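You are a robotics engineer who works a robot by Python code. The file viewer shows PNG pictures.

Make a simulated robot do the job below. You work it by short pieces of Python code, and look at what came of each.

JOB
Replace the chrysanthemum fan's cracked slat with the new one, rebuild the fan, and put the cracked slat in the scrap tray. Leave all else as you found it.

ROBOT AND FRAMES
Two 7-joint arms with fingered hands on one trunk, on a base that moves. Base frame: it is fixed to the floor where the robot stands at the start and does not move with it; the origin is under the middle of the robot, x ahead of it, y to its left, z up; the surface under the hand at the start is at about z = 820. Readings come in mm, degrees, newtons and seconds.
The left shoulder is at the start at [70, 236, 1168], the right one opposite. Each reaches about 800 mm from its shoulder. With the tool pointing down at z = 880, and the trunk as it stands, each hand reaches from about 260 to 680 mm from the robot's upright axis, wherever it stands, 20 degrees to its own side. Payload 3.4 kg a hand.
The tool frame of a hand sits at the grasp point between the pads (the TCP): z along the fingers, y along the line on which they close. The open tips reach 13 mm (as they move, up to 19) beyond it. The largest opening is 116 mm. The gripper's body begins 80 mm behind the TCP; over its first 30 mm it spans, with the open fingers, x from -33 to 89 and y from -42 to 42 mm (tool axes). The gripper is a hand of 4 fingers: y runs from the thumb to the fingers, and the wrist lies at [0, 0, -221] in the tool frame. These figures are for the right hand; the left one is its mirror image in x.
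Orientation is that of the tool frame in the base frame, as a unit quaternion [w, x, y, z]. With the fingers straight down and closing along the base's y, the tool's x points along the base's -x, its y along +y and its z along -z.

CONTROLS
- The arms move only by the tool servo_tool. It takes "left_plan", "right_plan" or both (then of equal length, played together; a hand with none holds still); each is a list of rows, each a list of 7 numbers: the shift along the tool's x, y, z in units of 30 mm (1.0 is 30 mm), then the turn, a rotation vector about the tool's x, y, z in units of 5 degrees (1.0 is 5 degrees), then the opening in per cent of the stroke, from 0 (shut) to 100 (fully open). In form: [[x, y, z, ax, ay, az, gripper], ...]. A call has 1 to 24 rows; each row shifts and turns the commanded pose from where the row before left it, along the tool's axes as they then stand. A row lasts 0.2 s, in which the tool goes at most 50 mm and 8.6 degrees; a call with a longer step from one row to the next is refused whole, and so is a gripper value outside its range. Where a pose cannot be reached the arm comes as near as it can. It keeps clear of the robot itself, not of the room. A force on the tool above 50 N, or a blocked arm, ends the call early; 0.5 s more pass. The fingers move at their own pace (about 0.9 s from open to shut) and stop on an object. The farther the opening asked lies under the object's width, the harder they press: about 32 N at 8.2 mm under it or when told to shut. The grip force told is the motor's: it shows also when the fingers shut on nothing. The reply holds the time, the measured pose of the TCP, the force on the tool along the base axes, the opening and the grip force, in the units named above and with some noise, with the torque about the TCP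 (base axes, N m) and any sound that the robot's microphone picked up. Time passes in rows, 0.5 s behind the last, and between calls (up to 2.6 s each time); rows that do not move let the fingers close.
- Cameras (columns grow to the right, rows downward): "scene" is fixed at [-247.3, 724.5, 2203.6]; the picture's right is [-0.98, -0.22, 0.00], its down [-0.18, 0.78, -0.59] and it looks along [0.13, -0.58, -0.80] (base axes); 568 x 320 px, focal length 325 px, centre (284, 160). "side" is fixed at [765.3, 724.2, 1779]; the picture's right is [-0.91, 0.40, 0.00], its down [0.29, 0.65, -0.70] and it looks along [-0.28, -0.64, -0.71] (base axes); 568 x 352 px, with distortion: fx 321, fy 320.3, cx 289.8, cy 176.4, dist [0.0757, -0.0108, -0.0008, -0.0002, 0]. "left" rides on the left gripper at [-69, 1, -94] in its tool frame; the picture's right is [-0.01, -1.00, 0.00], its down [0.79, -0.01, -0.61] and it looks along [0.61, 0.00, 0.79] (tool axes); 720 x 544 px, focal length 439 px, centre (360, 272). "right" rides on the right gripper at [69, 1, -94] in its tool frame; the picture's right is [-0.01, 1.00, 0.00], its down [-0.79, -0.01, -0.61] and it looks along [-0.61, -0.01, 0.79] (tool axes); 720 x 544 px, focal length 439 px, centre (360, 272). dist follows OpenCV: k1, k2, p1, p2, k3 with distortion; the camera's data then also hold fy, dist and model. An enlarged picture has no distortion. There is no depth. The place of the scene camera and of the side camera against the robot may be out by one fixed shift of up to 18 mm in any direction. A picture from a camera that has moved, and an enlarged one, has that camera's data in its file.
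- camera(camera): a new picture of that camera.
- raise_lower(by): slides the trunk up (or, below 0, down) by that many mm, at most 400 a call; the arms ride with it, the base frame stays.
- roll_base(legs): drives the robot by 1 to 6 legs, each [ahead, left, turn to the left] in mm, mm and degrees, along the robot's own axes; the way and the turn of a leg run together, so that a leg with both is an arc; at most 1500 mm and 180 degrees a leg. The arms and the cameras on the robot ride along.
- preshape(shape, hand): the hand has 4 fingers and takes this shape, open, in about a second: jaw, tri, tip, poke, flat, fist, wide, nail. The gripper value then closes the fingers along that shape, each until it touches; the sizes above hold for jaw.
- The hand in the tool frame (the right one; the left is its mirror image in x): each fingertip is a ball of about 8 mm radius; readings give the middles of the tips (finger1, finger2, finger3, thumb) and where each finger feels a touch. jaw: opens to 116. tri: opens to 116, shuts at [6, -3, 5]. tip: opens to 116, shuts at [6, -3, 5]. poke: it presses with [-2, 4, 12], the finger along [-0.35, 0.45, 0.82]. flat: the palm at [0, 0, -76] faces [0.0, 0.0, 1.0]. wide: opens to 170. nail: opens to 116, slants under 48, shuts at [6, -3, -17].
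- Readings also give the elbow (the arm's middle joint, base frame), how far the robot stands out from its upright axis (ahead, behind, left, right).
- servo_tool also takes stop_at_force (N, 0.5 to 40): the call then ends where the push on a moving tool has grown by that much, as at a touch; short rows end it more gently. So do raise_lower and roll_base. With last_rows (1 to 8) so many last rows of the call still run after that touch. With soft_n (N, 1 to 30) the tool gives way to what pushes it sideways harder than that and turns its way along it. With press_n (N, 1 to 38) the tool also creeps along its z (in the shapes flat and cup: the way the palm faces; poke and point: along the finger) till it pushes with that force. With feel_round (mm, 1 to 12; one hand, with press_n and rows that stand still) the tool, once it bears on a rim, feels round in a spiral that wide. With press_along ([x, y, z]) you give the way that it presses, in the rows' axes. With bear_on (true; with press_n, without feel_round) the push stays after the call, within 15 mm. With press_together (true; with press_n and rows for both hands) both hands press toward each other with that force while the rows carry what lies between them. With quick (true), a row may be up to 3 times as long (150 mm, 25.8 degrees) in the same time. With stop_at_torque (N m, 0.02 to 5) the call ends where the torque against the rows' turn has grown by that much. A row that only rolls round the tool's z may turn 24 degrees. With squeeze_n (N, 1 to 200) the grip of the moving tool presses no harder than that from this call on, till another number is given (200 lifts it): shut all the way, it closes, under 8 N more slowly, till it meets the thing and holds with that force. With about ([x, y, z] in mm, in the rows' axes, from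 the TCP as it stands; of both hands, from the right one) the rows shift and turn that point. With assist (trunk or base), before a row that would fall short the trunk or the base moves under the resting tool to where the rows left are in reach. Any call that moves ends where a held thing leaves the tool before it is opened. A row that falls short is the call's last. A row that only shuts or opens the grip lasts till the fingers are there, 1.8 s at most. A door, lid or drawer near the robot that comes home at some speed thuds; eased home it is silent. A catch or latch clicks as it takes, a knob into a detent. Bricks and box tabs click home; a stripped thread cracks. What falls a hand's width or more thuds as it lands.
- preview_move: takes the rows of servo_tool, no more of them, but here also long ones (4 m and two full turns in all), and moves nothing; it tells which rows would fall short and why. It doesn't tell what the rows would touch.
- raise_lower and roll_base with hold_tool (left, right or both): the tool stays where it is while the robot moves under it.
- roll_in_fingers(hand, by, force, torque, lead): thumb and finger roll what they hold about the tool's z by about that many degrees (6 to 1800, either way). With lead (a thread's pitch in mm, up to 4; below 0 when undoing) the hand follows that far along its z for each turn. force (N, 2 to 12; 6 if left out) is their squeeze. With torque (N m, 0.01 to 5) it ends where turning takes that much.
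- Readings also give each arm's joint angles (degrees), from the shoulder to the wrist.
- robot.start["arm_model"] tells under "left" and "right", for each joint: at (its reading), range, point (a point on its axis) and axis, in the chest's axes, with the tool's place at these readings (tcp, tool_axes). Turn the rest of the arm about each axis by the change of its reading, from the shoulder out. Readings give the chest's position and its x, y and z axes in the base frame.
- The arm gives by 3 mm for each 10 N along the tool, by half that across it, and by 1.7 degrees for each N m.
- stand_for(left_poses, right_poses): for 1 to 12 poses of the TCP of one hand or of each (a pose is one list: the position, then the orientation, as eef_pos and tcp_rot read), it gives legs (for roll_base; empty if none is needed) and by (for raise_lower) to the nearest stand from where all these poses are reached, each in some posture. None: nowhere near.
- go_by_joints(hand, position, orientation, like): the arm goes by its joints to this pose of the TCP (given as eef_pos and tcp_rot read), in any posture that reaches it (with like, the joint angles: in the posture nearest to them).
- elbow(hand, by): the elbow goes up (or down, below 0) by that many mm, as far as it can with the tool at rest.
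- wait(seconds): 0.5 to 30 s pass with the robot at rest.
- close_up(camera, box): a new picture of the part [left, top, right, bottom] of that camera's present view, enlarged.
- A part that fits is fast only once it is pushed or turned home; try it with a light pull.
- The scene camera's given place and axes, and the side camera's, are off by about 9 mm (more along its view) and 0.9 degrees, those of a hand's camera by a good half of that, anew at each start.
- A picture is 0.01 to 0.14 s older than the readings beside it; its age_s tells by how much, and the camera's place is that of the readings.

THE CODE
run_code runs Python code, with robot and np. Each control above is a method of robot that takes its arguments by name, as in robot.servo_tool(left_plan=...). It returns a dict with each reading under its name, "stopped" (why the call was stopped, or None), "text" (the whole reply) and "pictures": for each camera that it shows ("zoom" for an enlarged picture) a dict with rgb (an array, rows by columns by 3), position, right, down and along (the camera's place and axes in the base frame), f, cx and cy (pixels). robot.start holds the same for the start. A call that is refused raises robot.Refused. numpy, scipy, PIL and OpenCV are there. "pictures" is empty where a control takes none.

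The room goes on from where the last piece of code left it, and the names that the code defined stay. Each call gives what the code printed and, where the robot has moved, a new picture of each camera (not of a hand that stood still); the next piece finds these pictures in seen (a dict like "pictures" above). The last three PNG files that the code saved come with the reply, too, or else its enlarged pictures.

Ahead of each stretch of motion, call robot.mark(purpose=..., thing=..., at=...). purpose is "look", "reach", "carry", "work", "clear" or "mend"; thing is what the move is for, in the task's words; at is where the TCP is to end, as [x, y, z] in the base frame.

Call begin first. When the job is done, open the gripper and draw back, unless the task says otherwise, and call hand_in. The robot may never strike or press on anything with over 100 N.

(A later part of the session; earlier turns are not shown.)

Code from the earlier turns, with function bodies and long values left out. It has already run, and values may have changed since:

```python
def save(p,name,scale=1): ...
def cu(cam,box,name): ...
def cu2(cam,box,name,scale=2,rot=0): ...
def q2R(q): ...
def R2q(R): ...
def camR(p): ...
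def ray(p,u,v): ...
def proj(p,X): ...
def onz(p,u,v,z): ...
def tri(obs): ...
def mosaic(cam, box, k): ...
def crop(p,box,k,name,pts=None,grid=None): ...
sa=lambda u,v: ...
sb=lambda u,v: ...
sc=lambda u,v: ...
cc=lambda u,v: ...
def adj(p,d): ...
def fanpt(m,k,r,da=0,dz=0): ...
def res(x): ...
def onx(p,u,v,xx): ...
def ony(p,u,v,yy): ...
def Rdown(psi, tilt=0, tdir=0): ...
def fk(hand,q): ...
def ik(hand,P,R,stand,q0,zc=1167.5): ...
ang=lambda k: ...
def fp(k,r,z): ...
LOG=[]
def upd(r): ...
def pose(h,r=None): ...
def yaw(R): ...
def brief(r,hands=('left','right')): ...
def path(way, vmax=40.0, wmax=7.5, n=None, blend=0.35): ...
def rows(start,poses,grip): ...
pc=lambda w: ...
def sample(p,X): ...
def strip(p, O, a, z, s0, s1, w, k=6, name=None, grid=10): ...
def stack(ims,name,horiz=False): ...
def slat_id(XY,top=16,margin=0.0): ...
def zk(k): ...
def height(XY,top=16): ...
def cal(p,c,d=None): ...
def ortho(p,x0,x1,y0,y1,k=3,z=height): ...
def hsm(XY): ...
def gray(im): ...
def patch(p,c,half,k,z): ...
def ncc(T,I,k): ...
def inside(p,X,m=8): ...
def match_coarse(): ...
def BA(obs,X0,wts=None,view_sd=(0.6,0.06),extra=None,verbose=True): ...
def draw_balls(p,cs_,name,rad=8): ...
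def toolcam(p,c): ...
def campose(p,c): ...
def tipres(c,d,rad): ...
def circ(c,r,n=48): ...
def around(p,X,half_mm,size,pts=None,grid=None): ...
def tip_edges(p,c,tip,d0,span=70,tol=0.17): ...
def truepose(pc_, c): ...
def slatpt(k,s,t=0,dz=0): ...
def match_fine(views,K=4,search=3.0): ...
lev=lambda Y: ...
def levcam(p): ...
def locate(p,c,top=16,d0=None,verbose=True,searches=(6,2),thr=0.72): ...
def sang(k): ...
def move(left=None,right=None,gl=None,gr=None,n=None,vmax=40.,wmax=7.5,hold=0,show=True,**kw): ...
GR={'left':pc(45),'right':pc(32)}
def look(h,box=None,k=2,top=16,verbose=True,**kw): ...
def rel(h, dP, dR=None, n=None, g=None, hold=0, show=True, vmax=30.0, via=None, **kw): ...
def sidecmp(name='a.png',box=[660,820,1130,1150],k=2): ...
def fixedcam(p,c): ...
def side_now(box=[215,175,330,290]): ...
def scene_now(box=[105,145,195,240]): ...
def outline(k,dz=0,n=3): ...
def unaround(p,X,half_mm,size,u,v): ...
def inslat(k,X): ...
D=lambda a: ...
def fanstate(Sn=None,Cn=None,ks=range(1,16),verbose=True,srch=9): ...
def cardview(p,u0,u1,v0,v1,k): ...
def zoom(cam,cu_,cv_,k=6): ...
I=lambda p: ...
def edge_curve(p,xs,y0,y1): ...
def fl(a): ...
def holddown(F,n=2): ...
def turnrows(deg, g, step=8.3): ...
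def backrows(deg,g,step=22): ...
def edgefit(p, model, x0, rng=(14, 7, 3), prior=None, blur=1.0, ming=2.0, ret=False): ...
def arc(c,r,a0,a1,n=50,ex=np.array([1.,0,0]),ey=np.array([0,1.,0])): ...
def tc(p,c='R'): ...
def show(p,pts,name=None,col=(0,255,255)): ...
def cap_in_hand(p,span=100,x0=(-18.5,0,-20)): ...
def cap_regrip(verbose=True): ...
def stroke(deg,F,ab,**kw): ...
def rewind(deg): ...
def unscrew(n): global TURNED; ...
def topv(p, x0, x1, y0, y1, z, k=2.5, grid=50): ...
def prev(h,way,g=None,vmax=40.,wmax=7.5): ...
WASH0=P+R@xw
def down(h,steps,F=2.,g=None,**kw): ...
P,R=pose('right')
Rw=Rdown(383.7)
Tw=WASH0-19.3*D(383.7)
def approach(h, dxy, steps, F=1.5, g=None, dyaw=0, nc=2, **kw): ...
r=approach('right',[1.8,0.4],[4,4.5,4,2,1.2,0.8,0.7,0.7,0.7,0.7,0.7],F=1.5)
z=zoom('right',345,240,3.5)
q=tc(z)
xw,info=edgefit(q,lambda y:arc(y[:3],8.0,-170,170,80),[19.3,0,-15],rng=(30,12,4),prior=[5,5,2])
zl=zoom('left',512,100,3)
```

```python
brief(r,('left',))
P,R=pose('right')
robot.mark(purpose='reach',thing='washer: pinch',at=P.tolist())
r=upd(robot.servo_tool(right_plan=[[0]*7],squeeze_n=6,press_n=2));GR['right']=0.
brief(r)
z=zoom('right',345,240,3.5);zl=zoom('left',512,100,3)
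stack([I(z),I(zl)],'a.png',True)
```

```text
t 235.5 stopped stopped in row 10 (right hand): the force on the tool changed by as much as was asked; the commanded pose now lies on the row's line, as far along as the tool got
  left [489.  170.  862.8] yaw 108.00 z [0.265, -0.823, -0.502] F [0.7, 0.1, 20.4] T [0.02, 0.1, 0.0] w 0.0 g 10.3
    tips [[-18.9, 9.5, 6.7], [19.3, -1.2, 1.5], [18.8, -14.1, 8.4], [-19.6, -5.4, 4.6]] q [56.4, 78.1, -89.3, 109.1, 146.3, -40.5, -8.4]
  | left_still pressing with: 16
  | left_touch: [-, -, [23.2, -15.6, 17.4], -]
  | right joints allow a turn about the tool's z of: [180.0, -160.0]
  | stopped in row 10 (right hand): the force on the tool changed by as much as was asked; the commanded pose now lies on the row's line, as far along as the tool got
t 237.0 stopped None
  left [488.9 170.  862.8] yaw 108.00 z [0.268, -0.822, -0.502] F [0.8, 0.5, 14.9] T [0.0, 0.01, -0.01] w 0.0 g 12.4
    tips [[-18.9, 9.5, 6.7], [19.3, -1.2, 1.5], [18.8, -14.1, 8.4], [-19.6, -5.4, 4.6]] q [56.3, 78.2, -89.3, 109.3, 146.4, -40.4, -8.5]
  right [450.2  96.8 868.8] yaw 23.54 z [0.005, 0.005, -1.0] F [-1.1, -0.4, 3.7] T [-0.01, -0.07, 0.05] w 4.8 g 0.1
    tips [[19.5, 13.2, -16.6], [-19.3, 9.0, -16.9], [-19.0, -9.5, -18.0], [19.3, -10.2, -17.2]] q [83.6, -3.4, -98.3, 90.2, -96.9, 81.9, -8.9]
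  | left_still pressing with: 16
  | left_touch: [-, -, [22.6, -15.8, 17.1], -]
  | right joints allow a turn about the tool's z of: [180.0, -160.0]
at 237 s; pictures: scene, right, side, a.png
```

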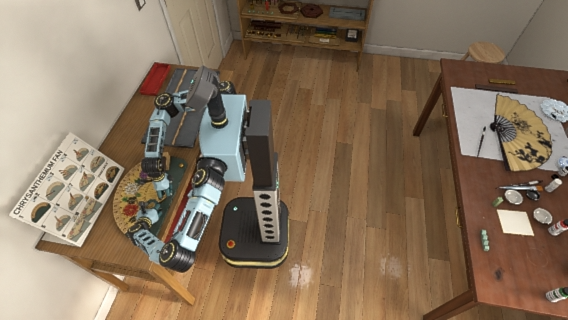

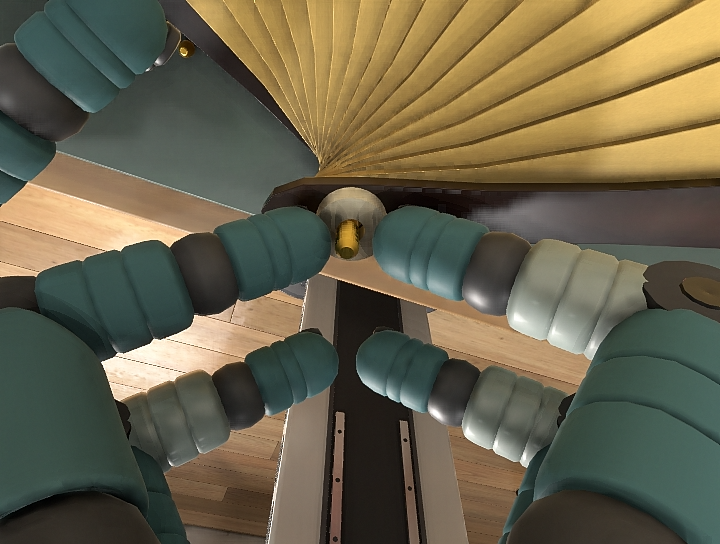

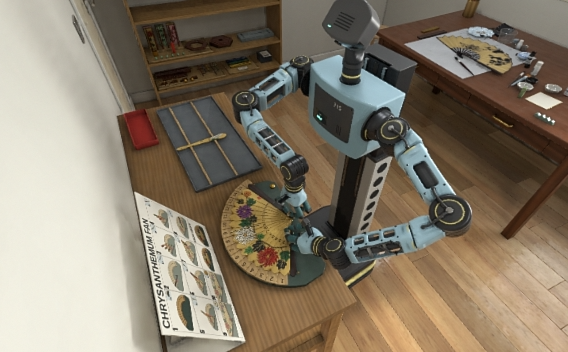

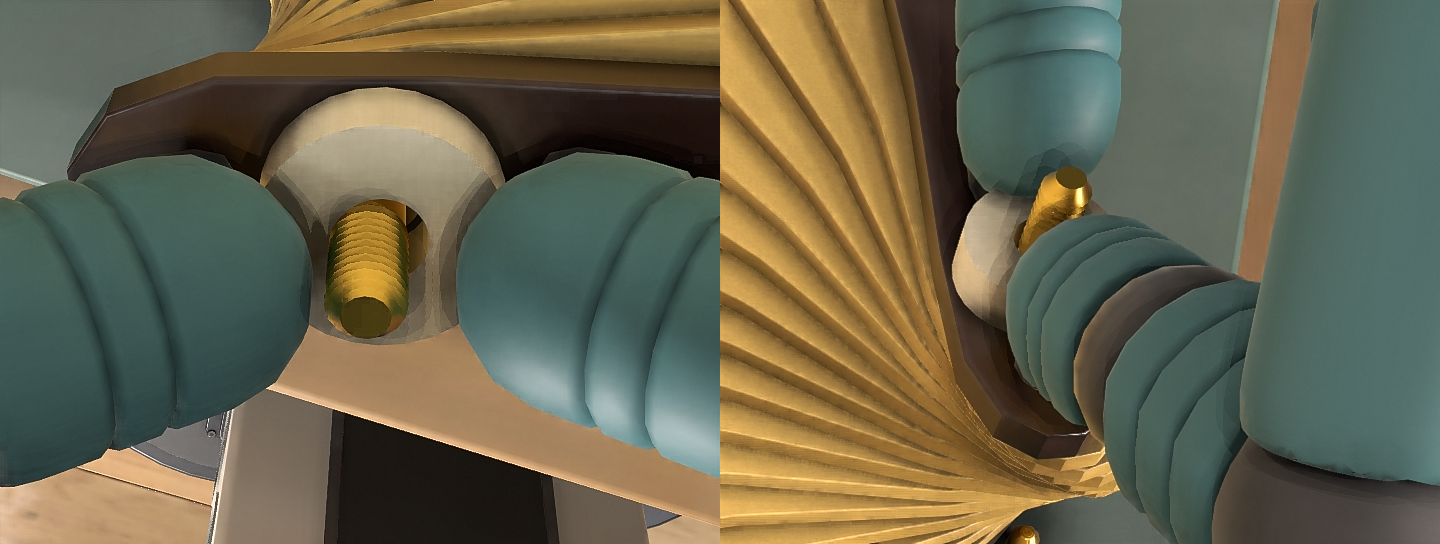

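```python
r=upd(robot.wait(seconds=0.5));brief(r)
pl=mosaic('left',[180,100,540,400],3);z=zoom('right',345,240,3.5)
stack([I(z),I(pl)],'a.png',True)
```

```text
t 237.5 stopped None
  left [488.9 170.  862.8] yaw 108.00 z [0.268, -0.822, -0.502] F [0.9, -0.3, 15.7] T [-0.01, 0.09, 0.02] w 0.0 g 12.3
    tips [[-18.9, 9.5, 6.7], [19.3, -1.2, 1.5], [18.8, -14.1, 8.4], [-19.6, -5.4, 4.6]] q [56.3, 78.1, -89.3, 109.2, 146.4, -40.4, -8.5]
  right [450.1  96.5 869.9] yaw 23.65 z [0.007, 0.006, -1.0] F [-0.9, 1.0, 3.5] T [-0.03, -0.06, 0.03] w 0.0 g 5.8
    tips [[19.1, 11.4, -17.2], [-19.0, 8.2, -15.8], [-19.2, -7.8, -16.5], [18.6, -8.8, -15.9]] q [83.7, -3.4, -98.2, 90.2, -96.9, 82.0, -8.9]
  | left_mean force: [1.05, -0.35, 14.72]
  | left_still pressing with: 16
  | left_touch: [-, -, [22.5, -16.0, 16.9], -]
  | right_mean force: [-1.33, 1.77, 4.39]
at 238 s; pictures: scene, right, side, a.png
```

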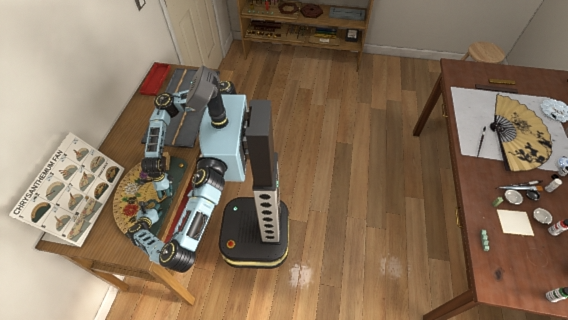

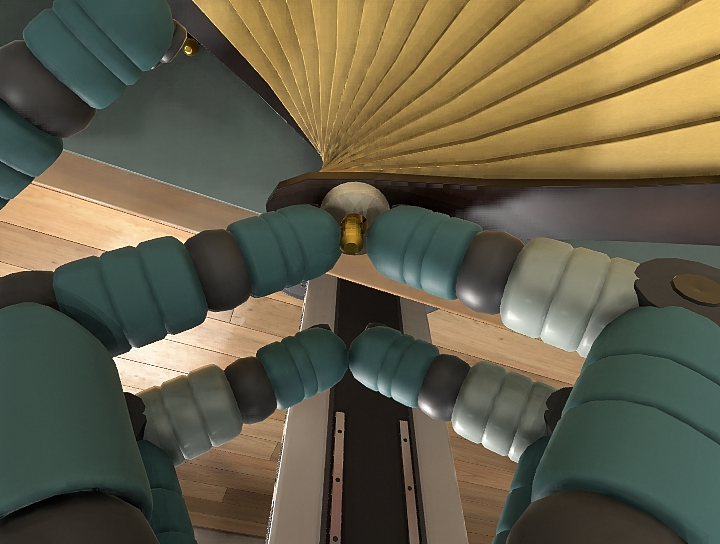

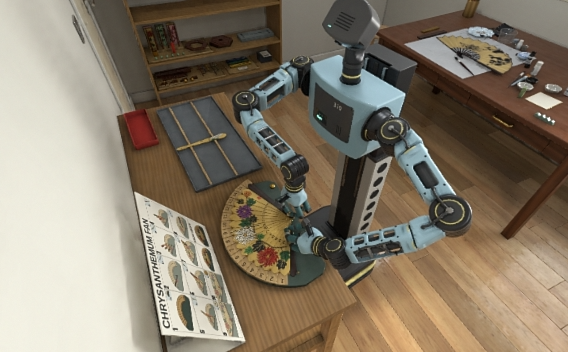

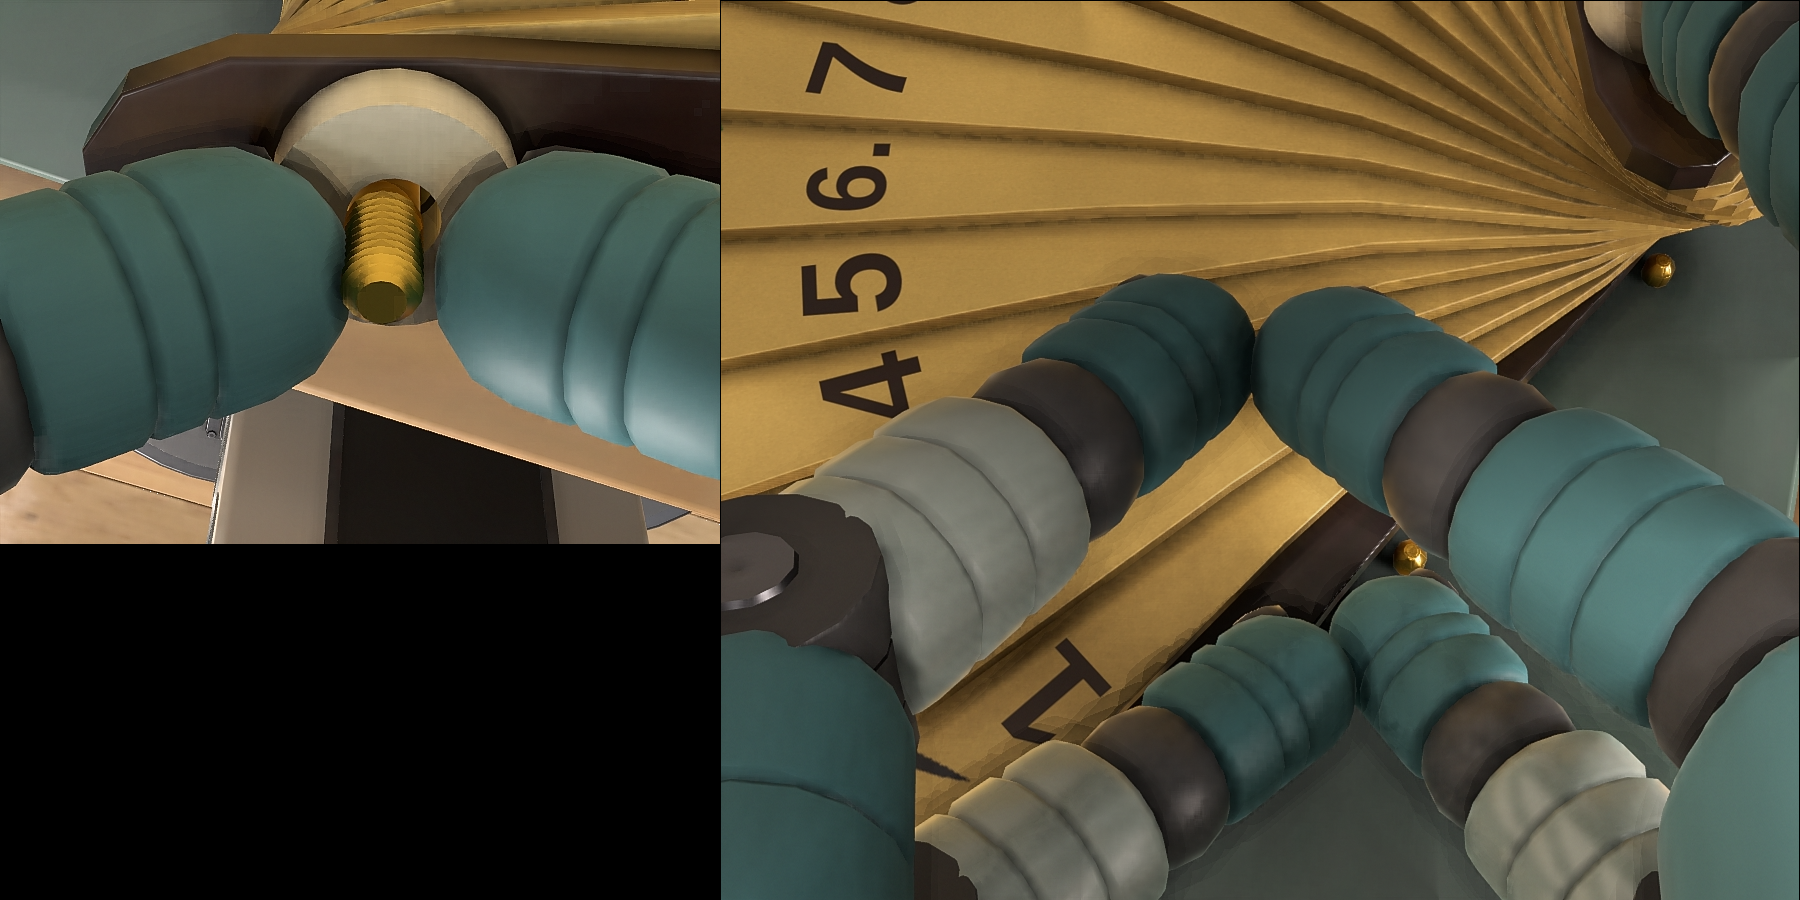

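```python
P,R=pose('right')
robot.mark(purpose='carry',thing='washer: lift it off the post',at=(P+[0,0,24]).tolist())
r=down('right',[-2,-3,-4,-5,-5,-5],F=7.);brief(r)
z=zoom('right',345,215,3.5);zl=zoom('left',512,80,3)
stack([I(z),I(zl)],'a.png',True)
```

```text
t 239.3 stopped None
  left [490.  169.9 860.8] yaw 108.69 z [0.267, -0.823, -0.501] F [-2.5, -0.2, 17.3] T [-0.05, 0.16, 0.03] w 0.0 g 11.8
    tips [[-19.1, 6.0, 6.1], [19.6, -2.3, -0.6], [19.5, -10.0, 5.5], [-19.0, -3.1, 3.5]] q [56.2, 78.0, -89.3, 109.0, 146.5, -40.6, -8.5]
  right [449.7  97.1 891.1] yaw 23.54 z [0.005, 0.005, -1.0] F [0.1, 0.5, 0.1] T [0.0, 0.0, -0.03] w 0.0 g 5.7
    tips [[19.2, 11.1, -16.0], [-19.9, 5.5, -17.7], [-19.8, -6.0, -17.5], [19.0, -6.8, -16.6]] q [85.6, -3.0, -96.1, 91.3, -94.9, 84.1, -8.6]
  | left_still pressing with: 16
  | right_touch: [[19.1, 10.6, -7.7], -, -, [19.1, -5.2, -9.1]]
  | right joints allow a turn about the tool's z of: [180.0, -160.0]
at 241 s; pictures: scene, right, side, a.png
```

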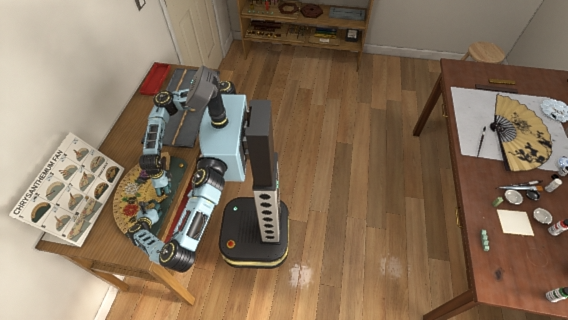

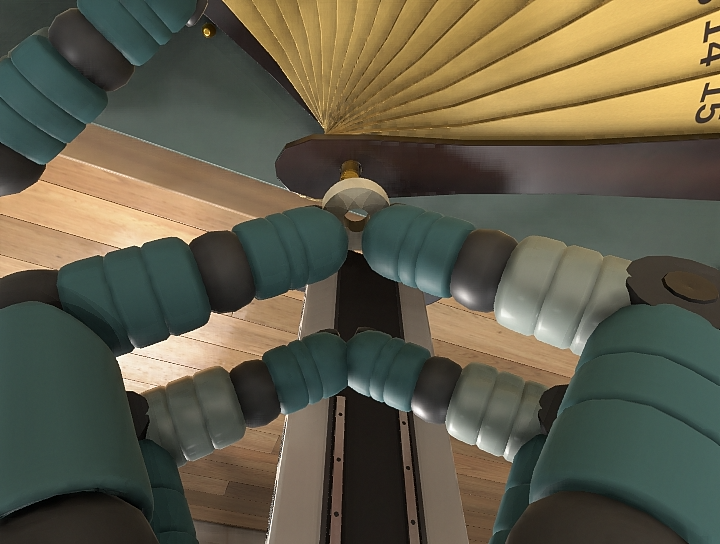

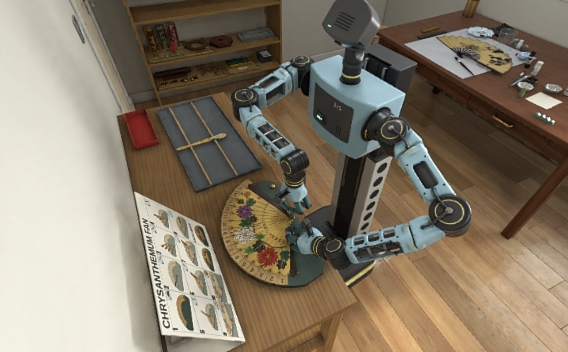

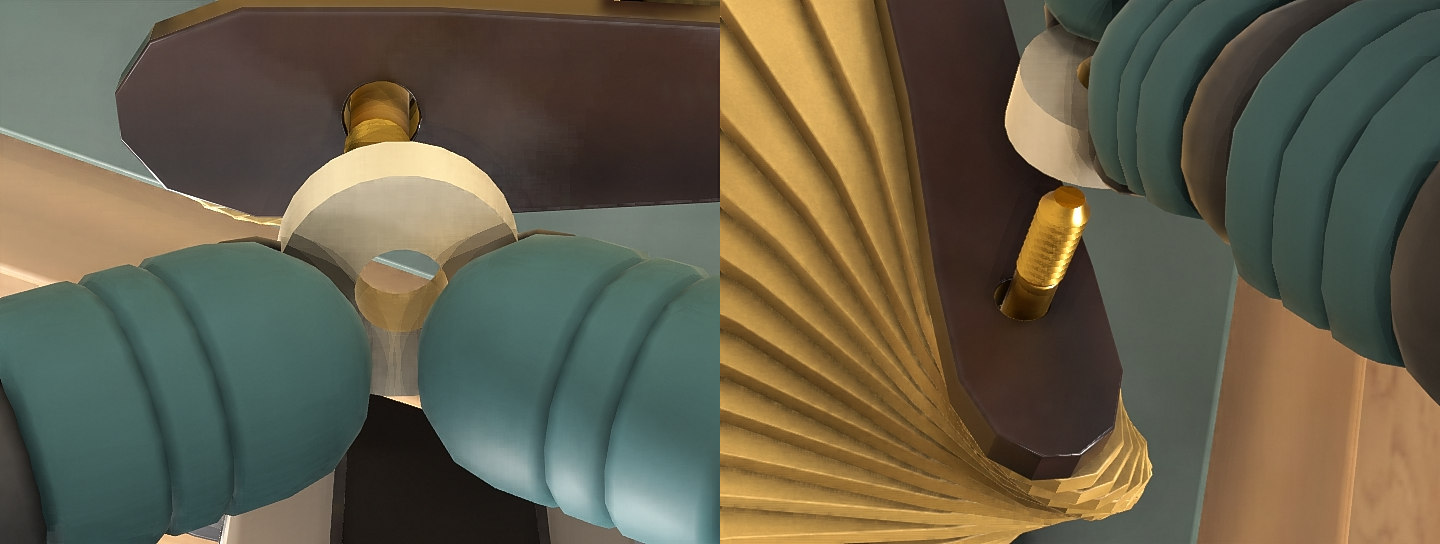

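```python
z=zoom('right',350,235,5);q=tc(z)
xw,info=edgefit(q,lambda y:arc(y[:3],8.0,-60,60,60),[19.6,2.7,-12.5],rng=(20,8,4),prior=[3,3,1]);print(xw,info)
P,R=pose('right');WSPOT=np.array([462,15,835.]);Tw=WSPOT-R@np.array([19.3,2.7,0])
robot.mark(purpose='carry',thing='washer: to the free base of the jig',at=[Tw[0],Tw[1],825.])
r=move(right=[(P+[-3,-10,6],R),(np.r_[Tw[:2]+[-2,10],890],R),(np.r_[Tw[:2],868],R),(np.r_[Tw[:2],834],R)],vmax=30,show=False)
r=down('right',[3,2,1.2,0.8,0.7,0.7,0.7,0.7,0.7,0.7],F=1.5);brief(r)
z=zoom('right',350,235,5);zl=mosaic('left',[180,20,560,400],3)
stack([I(z),I(zl)],'a.png',True)
```

```text
[ 20.15   1.76 -13.  ] {'n': 14, 'inl': 6, 'med': 1.79}
t 247.0 stopped stopped in row 7 (right hand): the force on the tool changed by as much as was asked; the commanded pose now lies on the row's line, as far along as the tool got
  left [490.  169.9 860.8] yaw 108.69 z [0.267, -0.823, -0.501] F [-1.6, -0.5, 15.8] T [-0.05, 0.18, 0.02] w 0.0 g 11.8
    tips [[-19.1, 6.0, 6.1], [19.6, -2.3, -0.6], [19.5, -10.0, 5.5], [-19.0, -3.1, 3.5]] q [56.2, 78.0, -89.3, 109.0, 146.5, -40.6, -8.5]
  right [444.   10.6 828.9] yaw 23.43 z [0.005, 0.005, -1.0] F [0.2, 0.3, 0.0] T [0.04, 0.01, -0.02] w 0.0 g 6.1
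    tips [[19.1, 11.0, -16.6], [-19.9, 5.5, -17.7], [-19.8, -6.0, -17.5], [18.9, -7.9, -17.2]] q [81.1, 13.1, -104.1, 108.9, -104.1, 77.7, -4.9]
  | left_still pressing with: 16
  | right_touch: [[20.0, 8.9, -8.7], -, -, [19.0, -6.1, -9.4]]
  | right joints allow a turn about the tool's z of: [200.0, -160.0]
  | stopped in row 7 (right hand): the force on the tool changed by as much as was asked; the commanded pose now lies on the row's line, as far along as the tool got
at 251 s; pictures: scene, right, side, a.png
```

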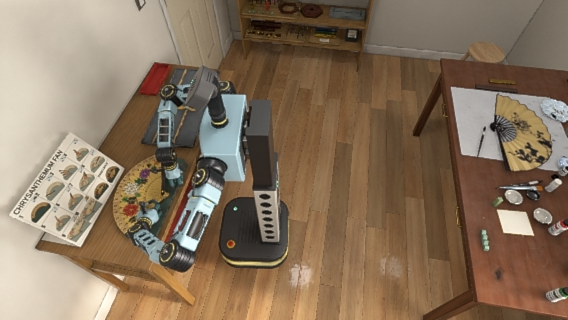

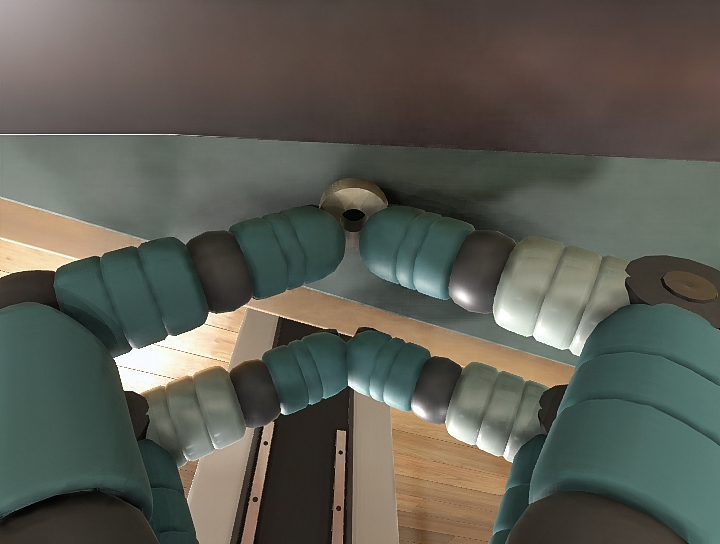

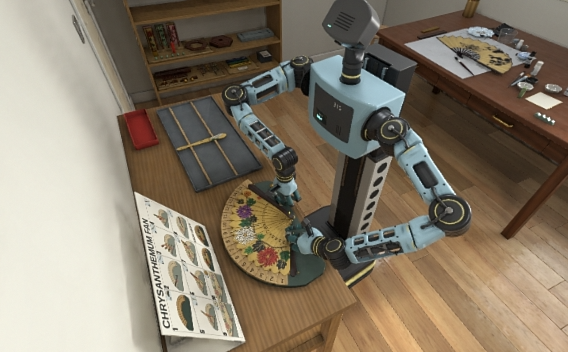

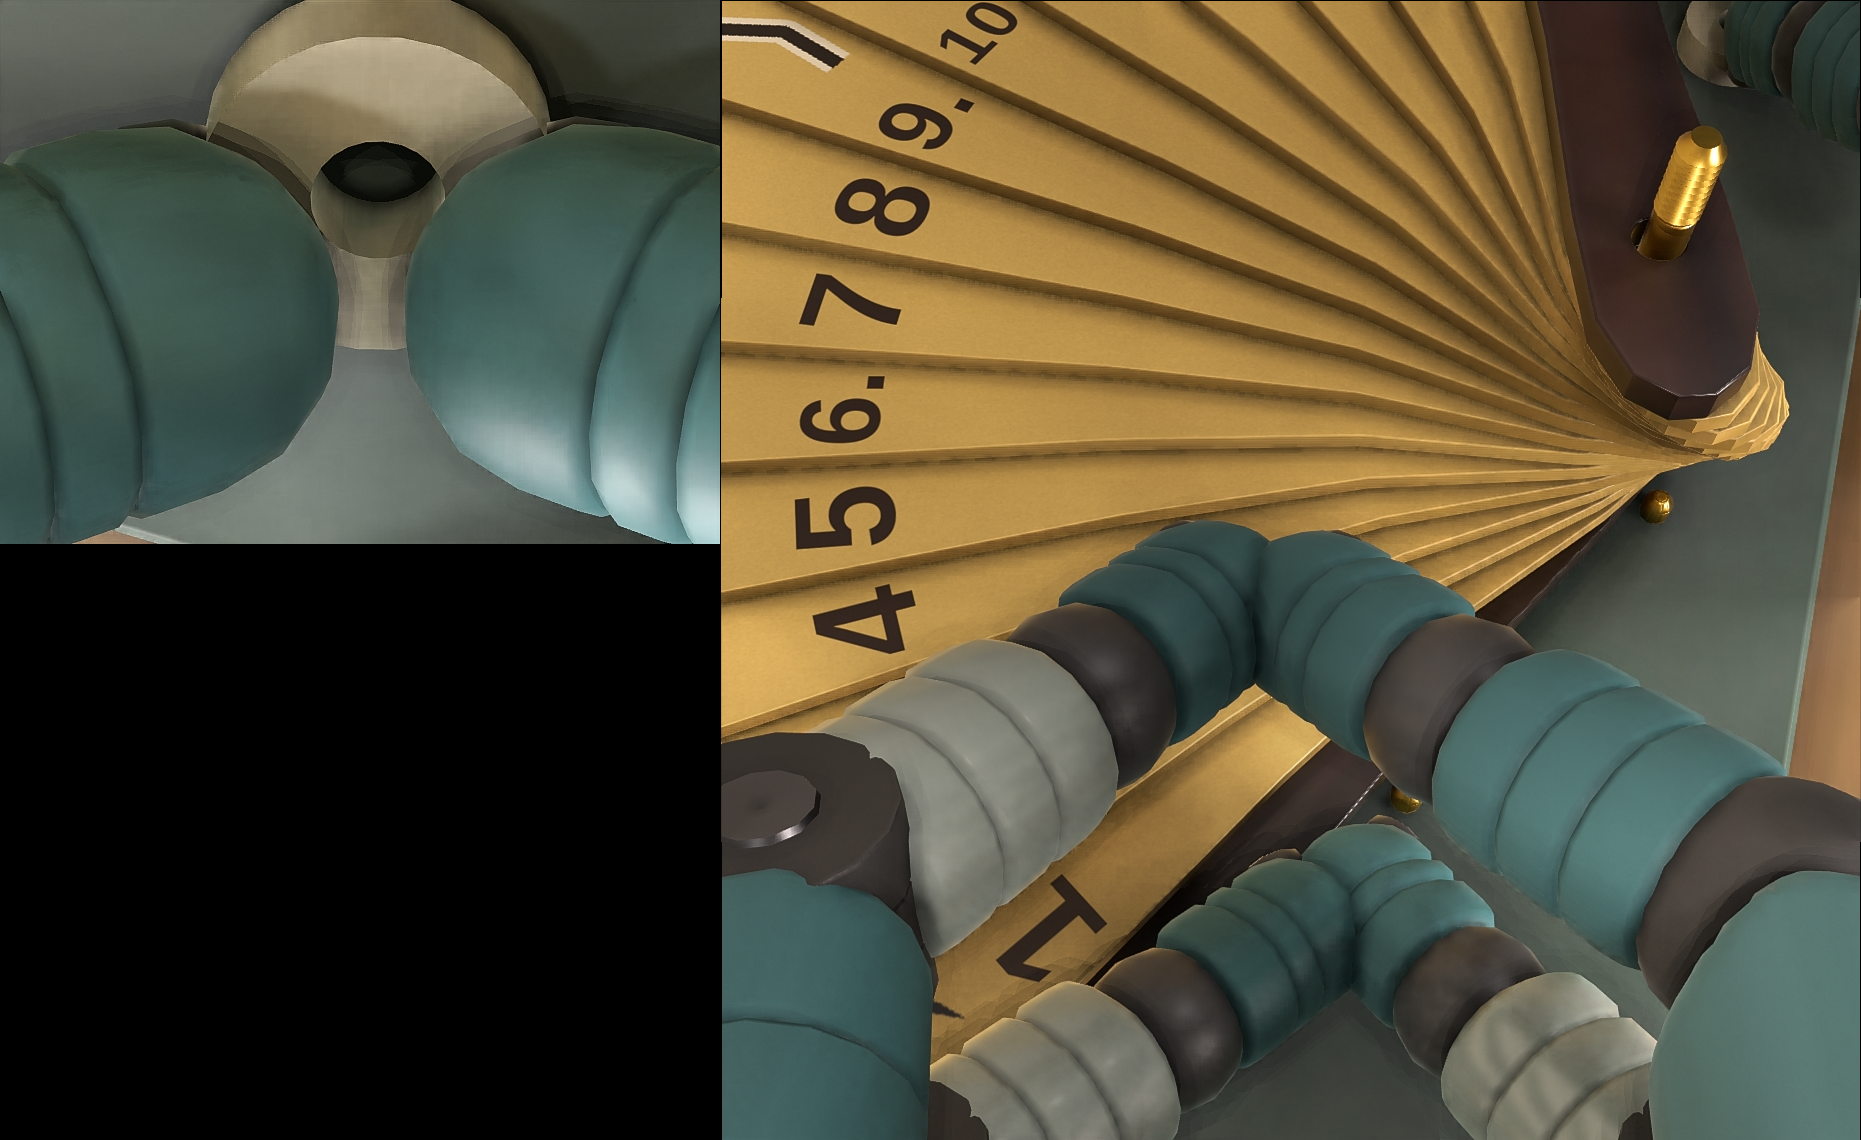

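```python
P,R=pose('right')
robot.mark(purpose='clear',thing='washer',at=P.tolist())
r=upd(robot.servo_tool(right_plan=[[0]*6+[pc(20)]]));GR['right']=pc(20)
brief(r)
z=zoom('right',350,220,5);q=tc(z)
xw,info=edgefit(q,lambda y:arc(y[:3],8.0,-170,170,80),[20.5,1.7,-12.5],rng=(25,10,4),prior=[5,5,2]);print(xw,info)
P,R=pose('right');WREST=dict(P=P,R=R,x=xw);print(P+R@xw)
show(q,[circ(xw,8,60),circ(xw,3,30)],'a.png')
```

```text
t 252.7 stopped None
  left [490.1 169.9 860.8] yaw 108.69 z [0.267, -0.823, -0.501] F [-2.4, -0.5, 15.6] T [-0.02, 0.13, 0.03] w 0.0 g 12.2
    tips [[-19.1, 6.0, 6.1], [19.6, -2.3, -0.6], [19.5, -10.0, 5.5], [-19.0, -3.1, 3.5]] q [56.2, 78.0, -89.3, 109.0, 146.5, -40.6, -8.5]
  right [444.1  10.6 828.8] yaw 23.43 z [0.005, 0.005, -1.0] F [0.1, -0.6, 0.4] T [0.02, 0.0, 0.01] w 19.4 g 0.1
    tips [[19.6, 18.3, -17.0], [-20.1, 18.2, -16.1], [-19.8, -17.6, -16.7], [19.4, -17.9, -18.1]] q [81.1, 13.1, -104.1, 108.8, -104.1, 77.7, -5.0]
  | left_mean force: [-2.36, -0.03, 15.56]
  | left_still pressing with: 16
  | right_mean force: [-0.16, 0.06, -0.07]
  | right joints allow a turn about the tool's z of: [200.0, -160.0]
[19.91  2.01 -9.62] {'n': 80, 'inl': 74, 'med': 0.45}
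[463.12  16.62 838.54]
at 253 s; pictures: scene, right, side, a.png
```

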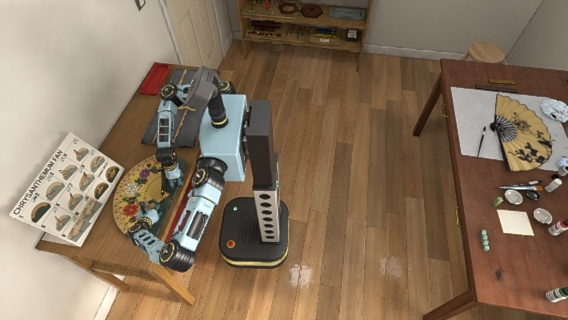

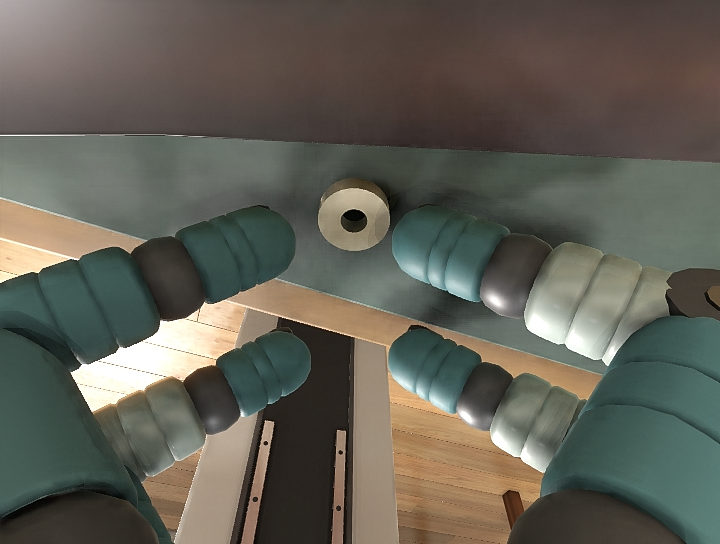

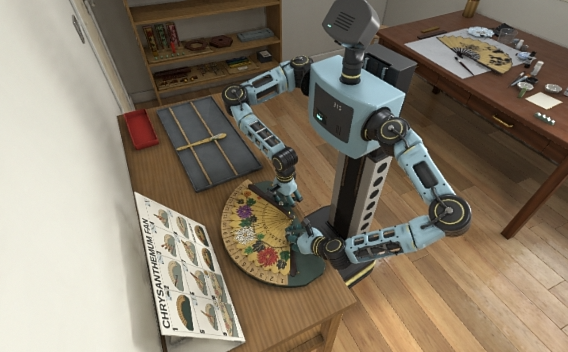

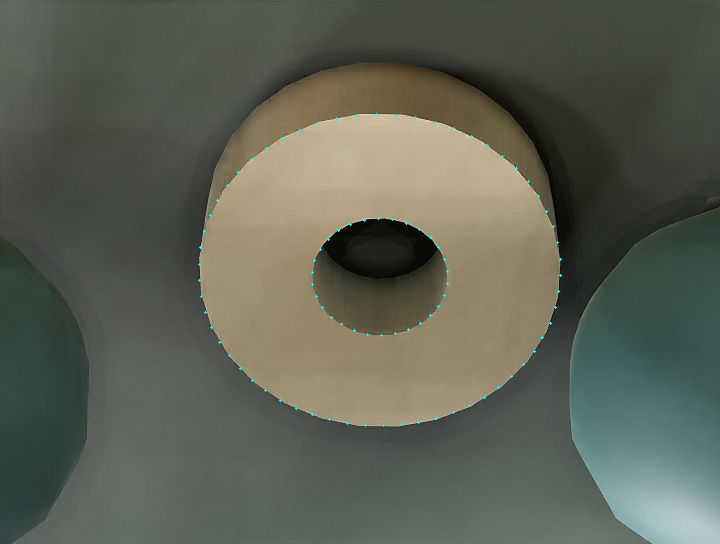

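```python
P,R=pose('right');SG=95.
POST=np.array([467.4,103.4])
def gpt(k,s=SG): return POST+s*D(sang(k))[:2]
G=gpt(16);Rg=Rdown(sang(16)+360)
way=[(np.r_[P[:2],874],R),(np.r_[P[:2]+[8,0],887],Rdown(376)),(np.r_[G,889],Rdown(sang(16)+366)),(np.r_[G,878],Rg)]
prev('right',way)
robot.mark(purpose='reach',thing='top guard',at=[G[0],G[1],865.])
r=move(right=way,gr=[pc(20),pc(20),pc(16)],vmax=30,wmax=8)
p=mosaic('right',[230,0,480,544],3);q=tc(p)
I(p).save('a.png')
strip(q,[-SG,0],0,1.0,-30,160,25,k=7).save('b.png')
```

```text
15 every row is in reach
right fingertips at the last pose, as now bent (base frame): [[497.0, -9.0, 895.0], [481.0, 26.0, 895.0], [514.0, 40.0, 895.0], [530.0, 6.0, 895.0]]
t 259.5 stopped None
  right [504.   15.3 876.7] yaw -65.92 z [-0.008, -0.002, -1.0] F [-0.4, 0.1, 0.4] T [0.01, 0.0, -0.02] w 16.2 g 0.0
    tips [[19.7, 16.1, -16.6], [-18.2, 15.5, -17.5], [-18.8, -16.1, -16.4], [18.5, -16.8, -16.7]] q [82.1, 14.6, -94.5, 100.2, -98.4, 85.0, 72.4]
  | left_still pressing with: 16
  | right joints allow a turn about the tool's z of: [100.0, -240.0]
at 263 s; pictures: scene, right, side, a.png, b.png
```

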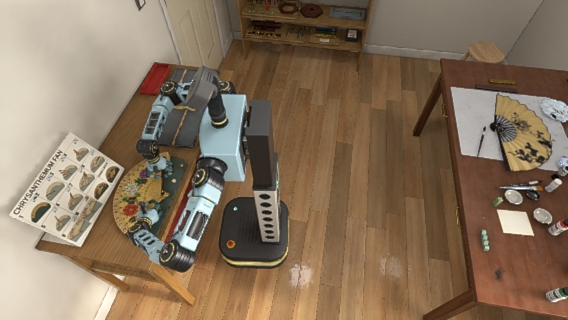

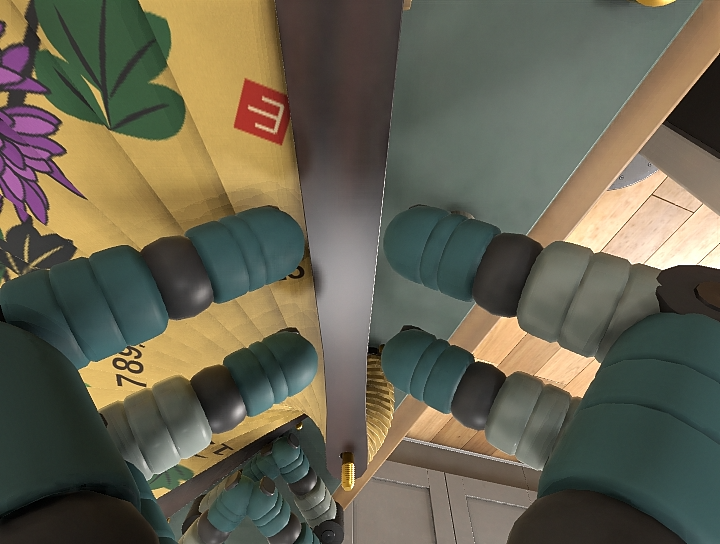

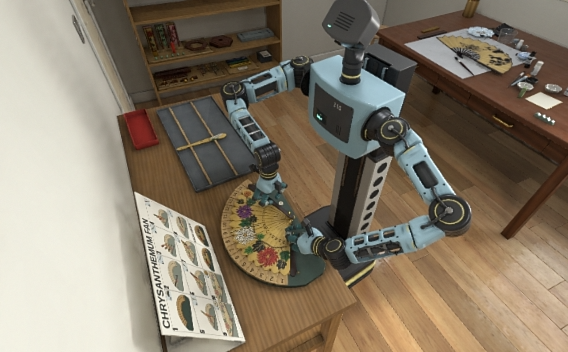

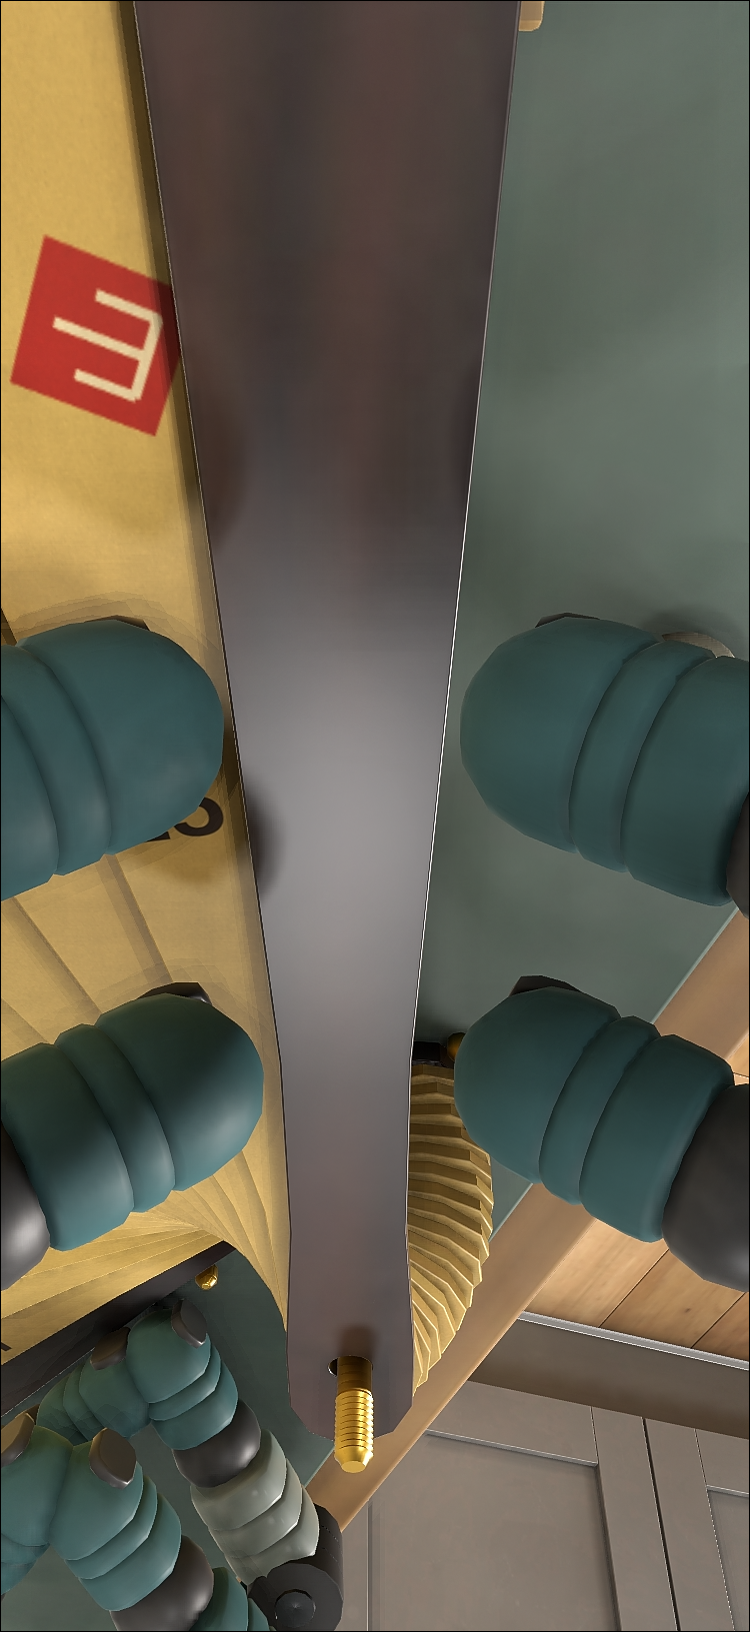

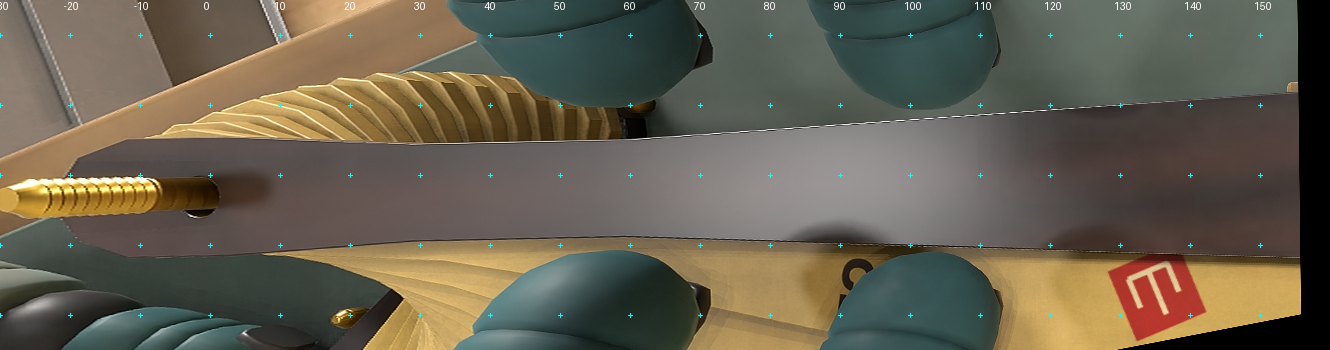

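```python
def poly_model(V,step=2.,skip=()):
    # V: closed or open polyline (n,2) -> points, tangents
    Pp=[];Tt=[]
    for a,b in zip(V[:-1],V[1:]):
        L=np.linalg.norm(b-a);n=max(2,int(L/step));m=min(0.25,0.8/L)
        for f_ in np.linspace(m,1-m,n): Pp.append(a+f_*(b-a));Tt.append((b-a)/L)
    return np.array(Pp),np.array(Tt)
def shaft_fit(q,z0,w=(7.,0.046),y0=0,a0=0,sr=((108,152),(74,92)),sg=SG,verbose=True):
    ss=np.concatenate([np.arange(a,b,1.5) for a,b in sr])
    def model(x):
        a=np.radians(x[1]);e=np.array([np.cos(a),np.sin(a),0]);n=np.array([-e[1],e[0],0]);X=[];Tn=[]
        for sg_ in (1,-1):
            ww=x[2]+x[3]*(ss-60);X.append(np.array([0,x[0],z0])+(ss-sg)[:,None]*e+(sg_*ww)[:,None]*n);Tn.append(np.tile(e+sg_*x[3]*n,(len(ss),1)))
        return np.vstack(X),np.vstack(Tn)
    x,info=edgefit(q,model,[y0,a0,*w],rng=(14,6,3),prior=[3,3,.3,.005])
    if verbose: print('shaft y %.2f yaw %.2f w60 %.2f slope %.4f'%tuple(x),info)
    return x,model(x)[0]
x,pts=shaft_fit(q,0.8,y0=-1.2,a0=1.2)
zl=zoom('left',500,95,4);zr=zoom('right',347,462,6)
stack([I(zl),I(zr)],'a.png',True);show(q,[pts],'b.png')
```

```text
shaft y -1.14 yaw 0.93 w60 6.92 slope 0.0508 {'n': 84, 'inl': 77, 'med': 0.4}
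at 266 s; pictures: a.png, b.png
```

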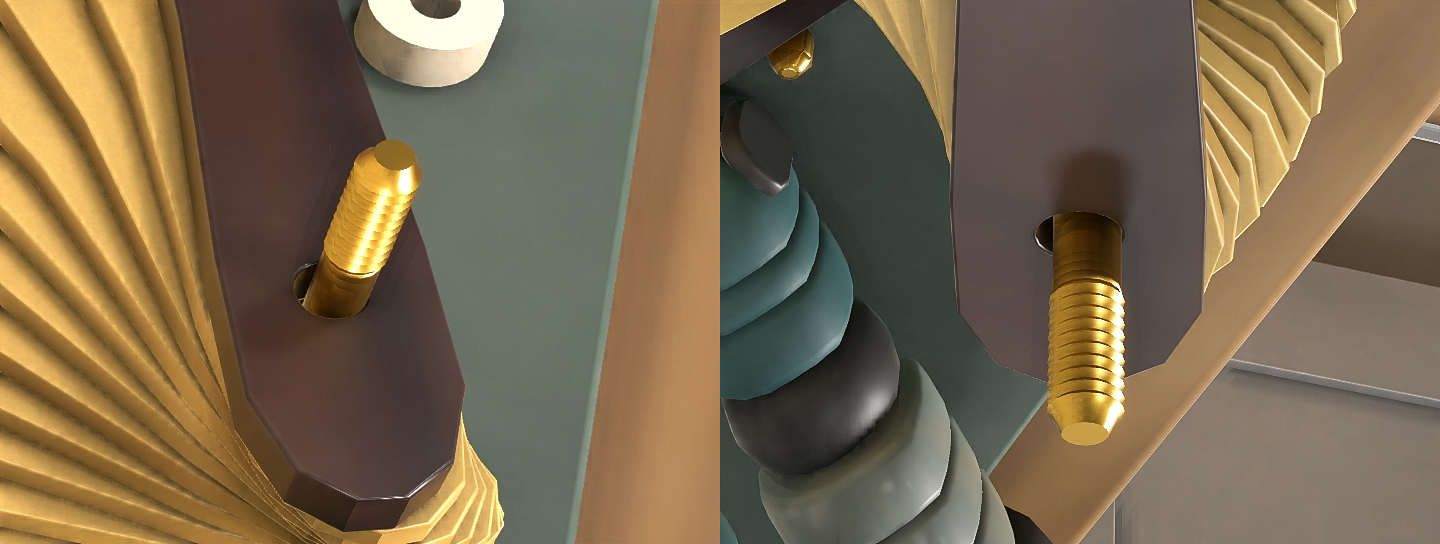

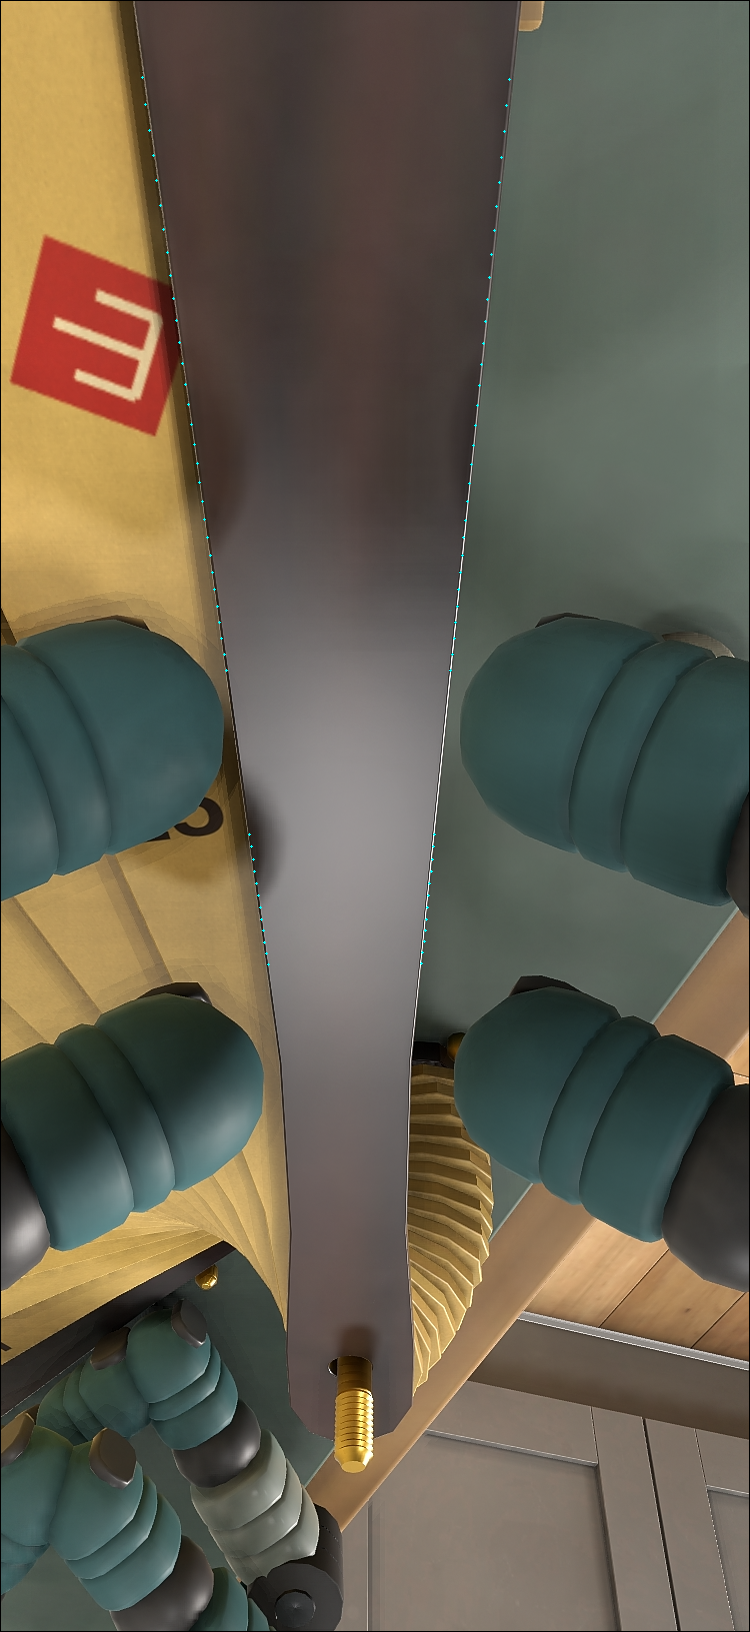

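```python
REF={}
REF[16]=dict(hover=p,hoverpose=pose('right'),left=mosaic('left',[400,0,600,190],5),side=side_now())
r=approach('right',[0,-1.1],[3,3,2.5,1.5,1,0.7,0.7,0.7,0.7,0.7,0.7],F=2.,dyaw=-0.93);brief(r)
p=mosaic('right',[230,0,480,544],3);q=tc(p)
x,pts=shaft_fit(q,-11.5,sr=((124,150),(84,98)))
REF[16].update(touch=p,touchpose=pose('right'))
stack([show(q,[pts]),I(zoom('left',360,60,2.5))],'a.png',True)
```

```text
t 276.7 stopped stopped in row 11 (right hand): the force on the tool changed by as much as was asked; the commanded pose now lies on the row's line, as far along as the tool got
  left [490.8 170.4 862. ] yaw 108.44 z [0.267, -0.822, -0.502] F [5.5, 3.5, 16.5] T [-0.02, 0.14, -0.09] w 0.0 g 11.7
    tips [[-19.4, 12.4, 7.2], [18.9, -2.6, -0.8], [19.0, -13.5, 7.7], [-19.1, -1.4, 3.3]] q [56.3, 78.1, -89.2, 109.1, 146.4, -40.5, -8.4]
  right [505.6  17.1 866.5] yaw -67.16 z [-0.006, -0.001, -1.0] F [-0.1, -0.1, 2.2] T [-0.03, -0.03, 0.03] w 16.2 g 0.0
    tips [[19.7, 16.1, -16.6], [-18.2, 15.5, -17.5], [-18.6, -16.7, -18.3], [19.2, -16.1, -17.2]] q [81.0, 14.4, -95.5, 99.4, -99.6, 83.9, 73.1]
  | left_still pressing with: 16
  | left_touch: [-, -, [22.7, -16.4, 17.3], -]
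  | right joints allow a turn about the tool's z of: [100.0, -240.0]
  | stopped in row 11 (right hand): the force on the tool changed by as much as was asked; the commanded pose now lies on the row's line, as far along as the tool got
shaft y 0.30 yaw -0.34 w60 6.91 slope 0.0509 {'n': 56, 'inl': 52, 'med': 0.32}
at 277 s; pictures: scene, right, side, a.png
```

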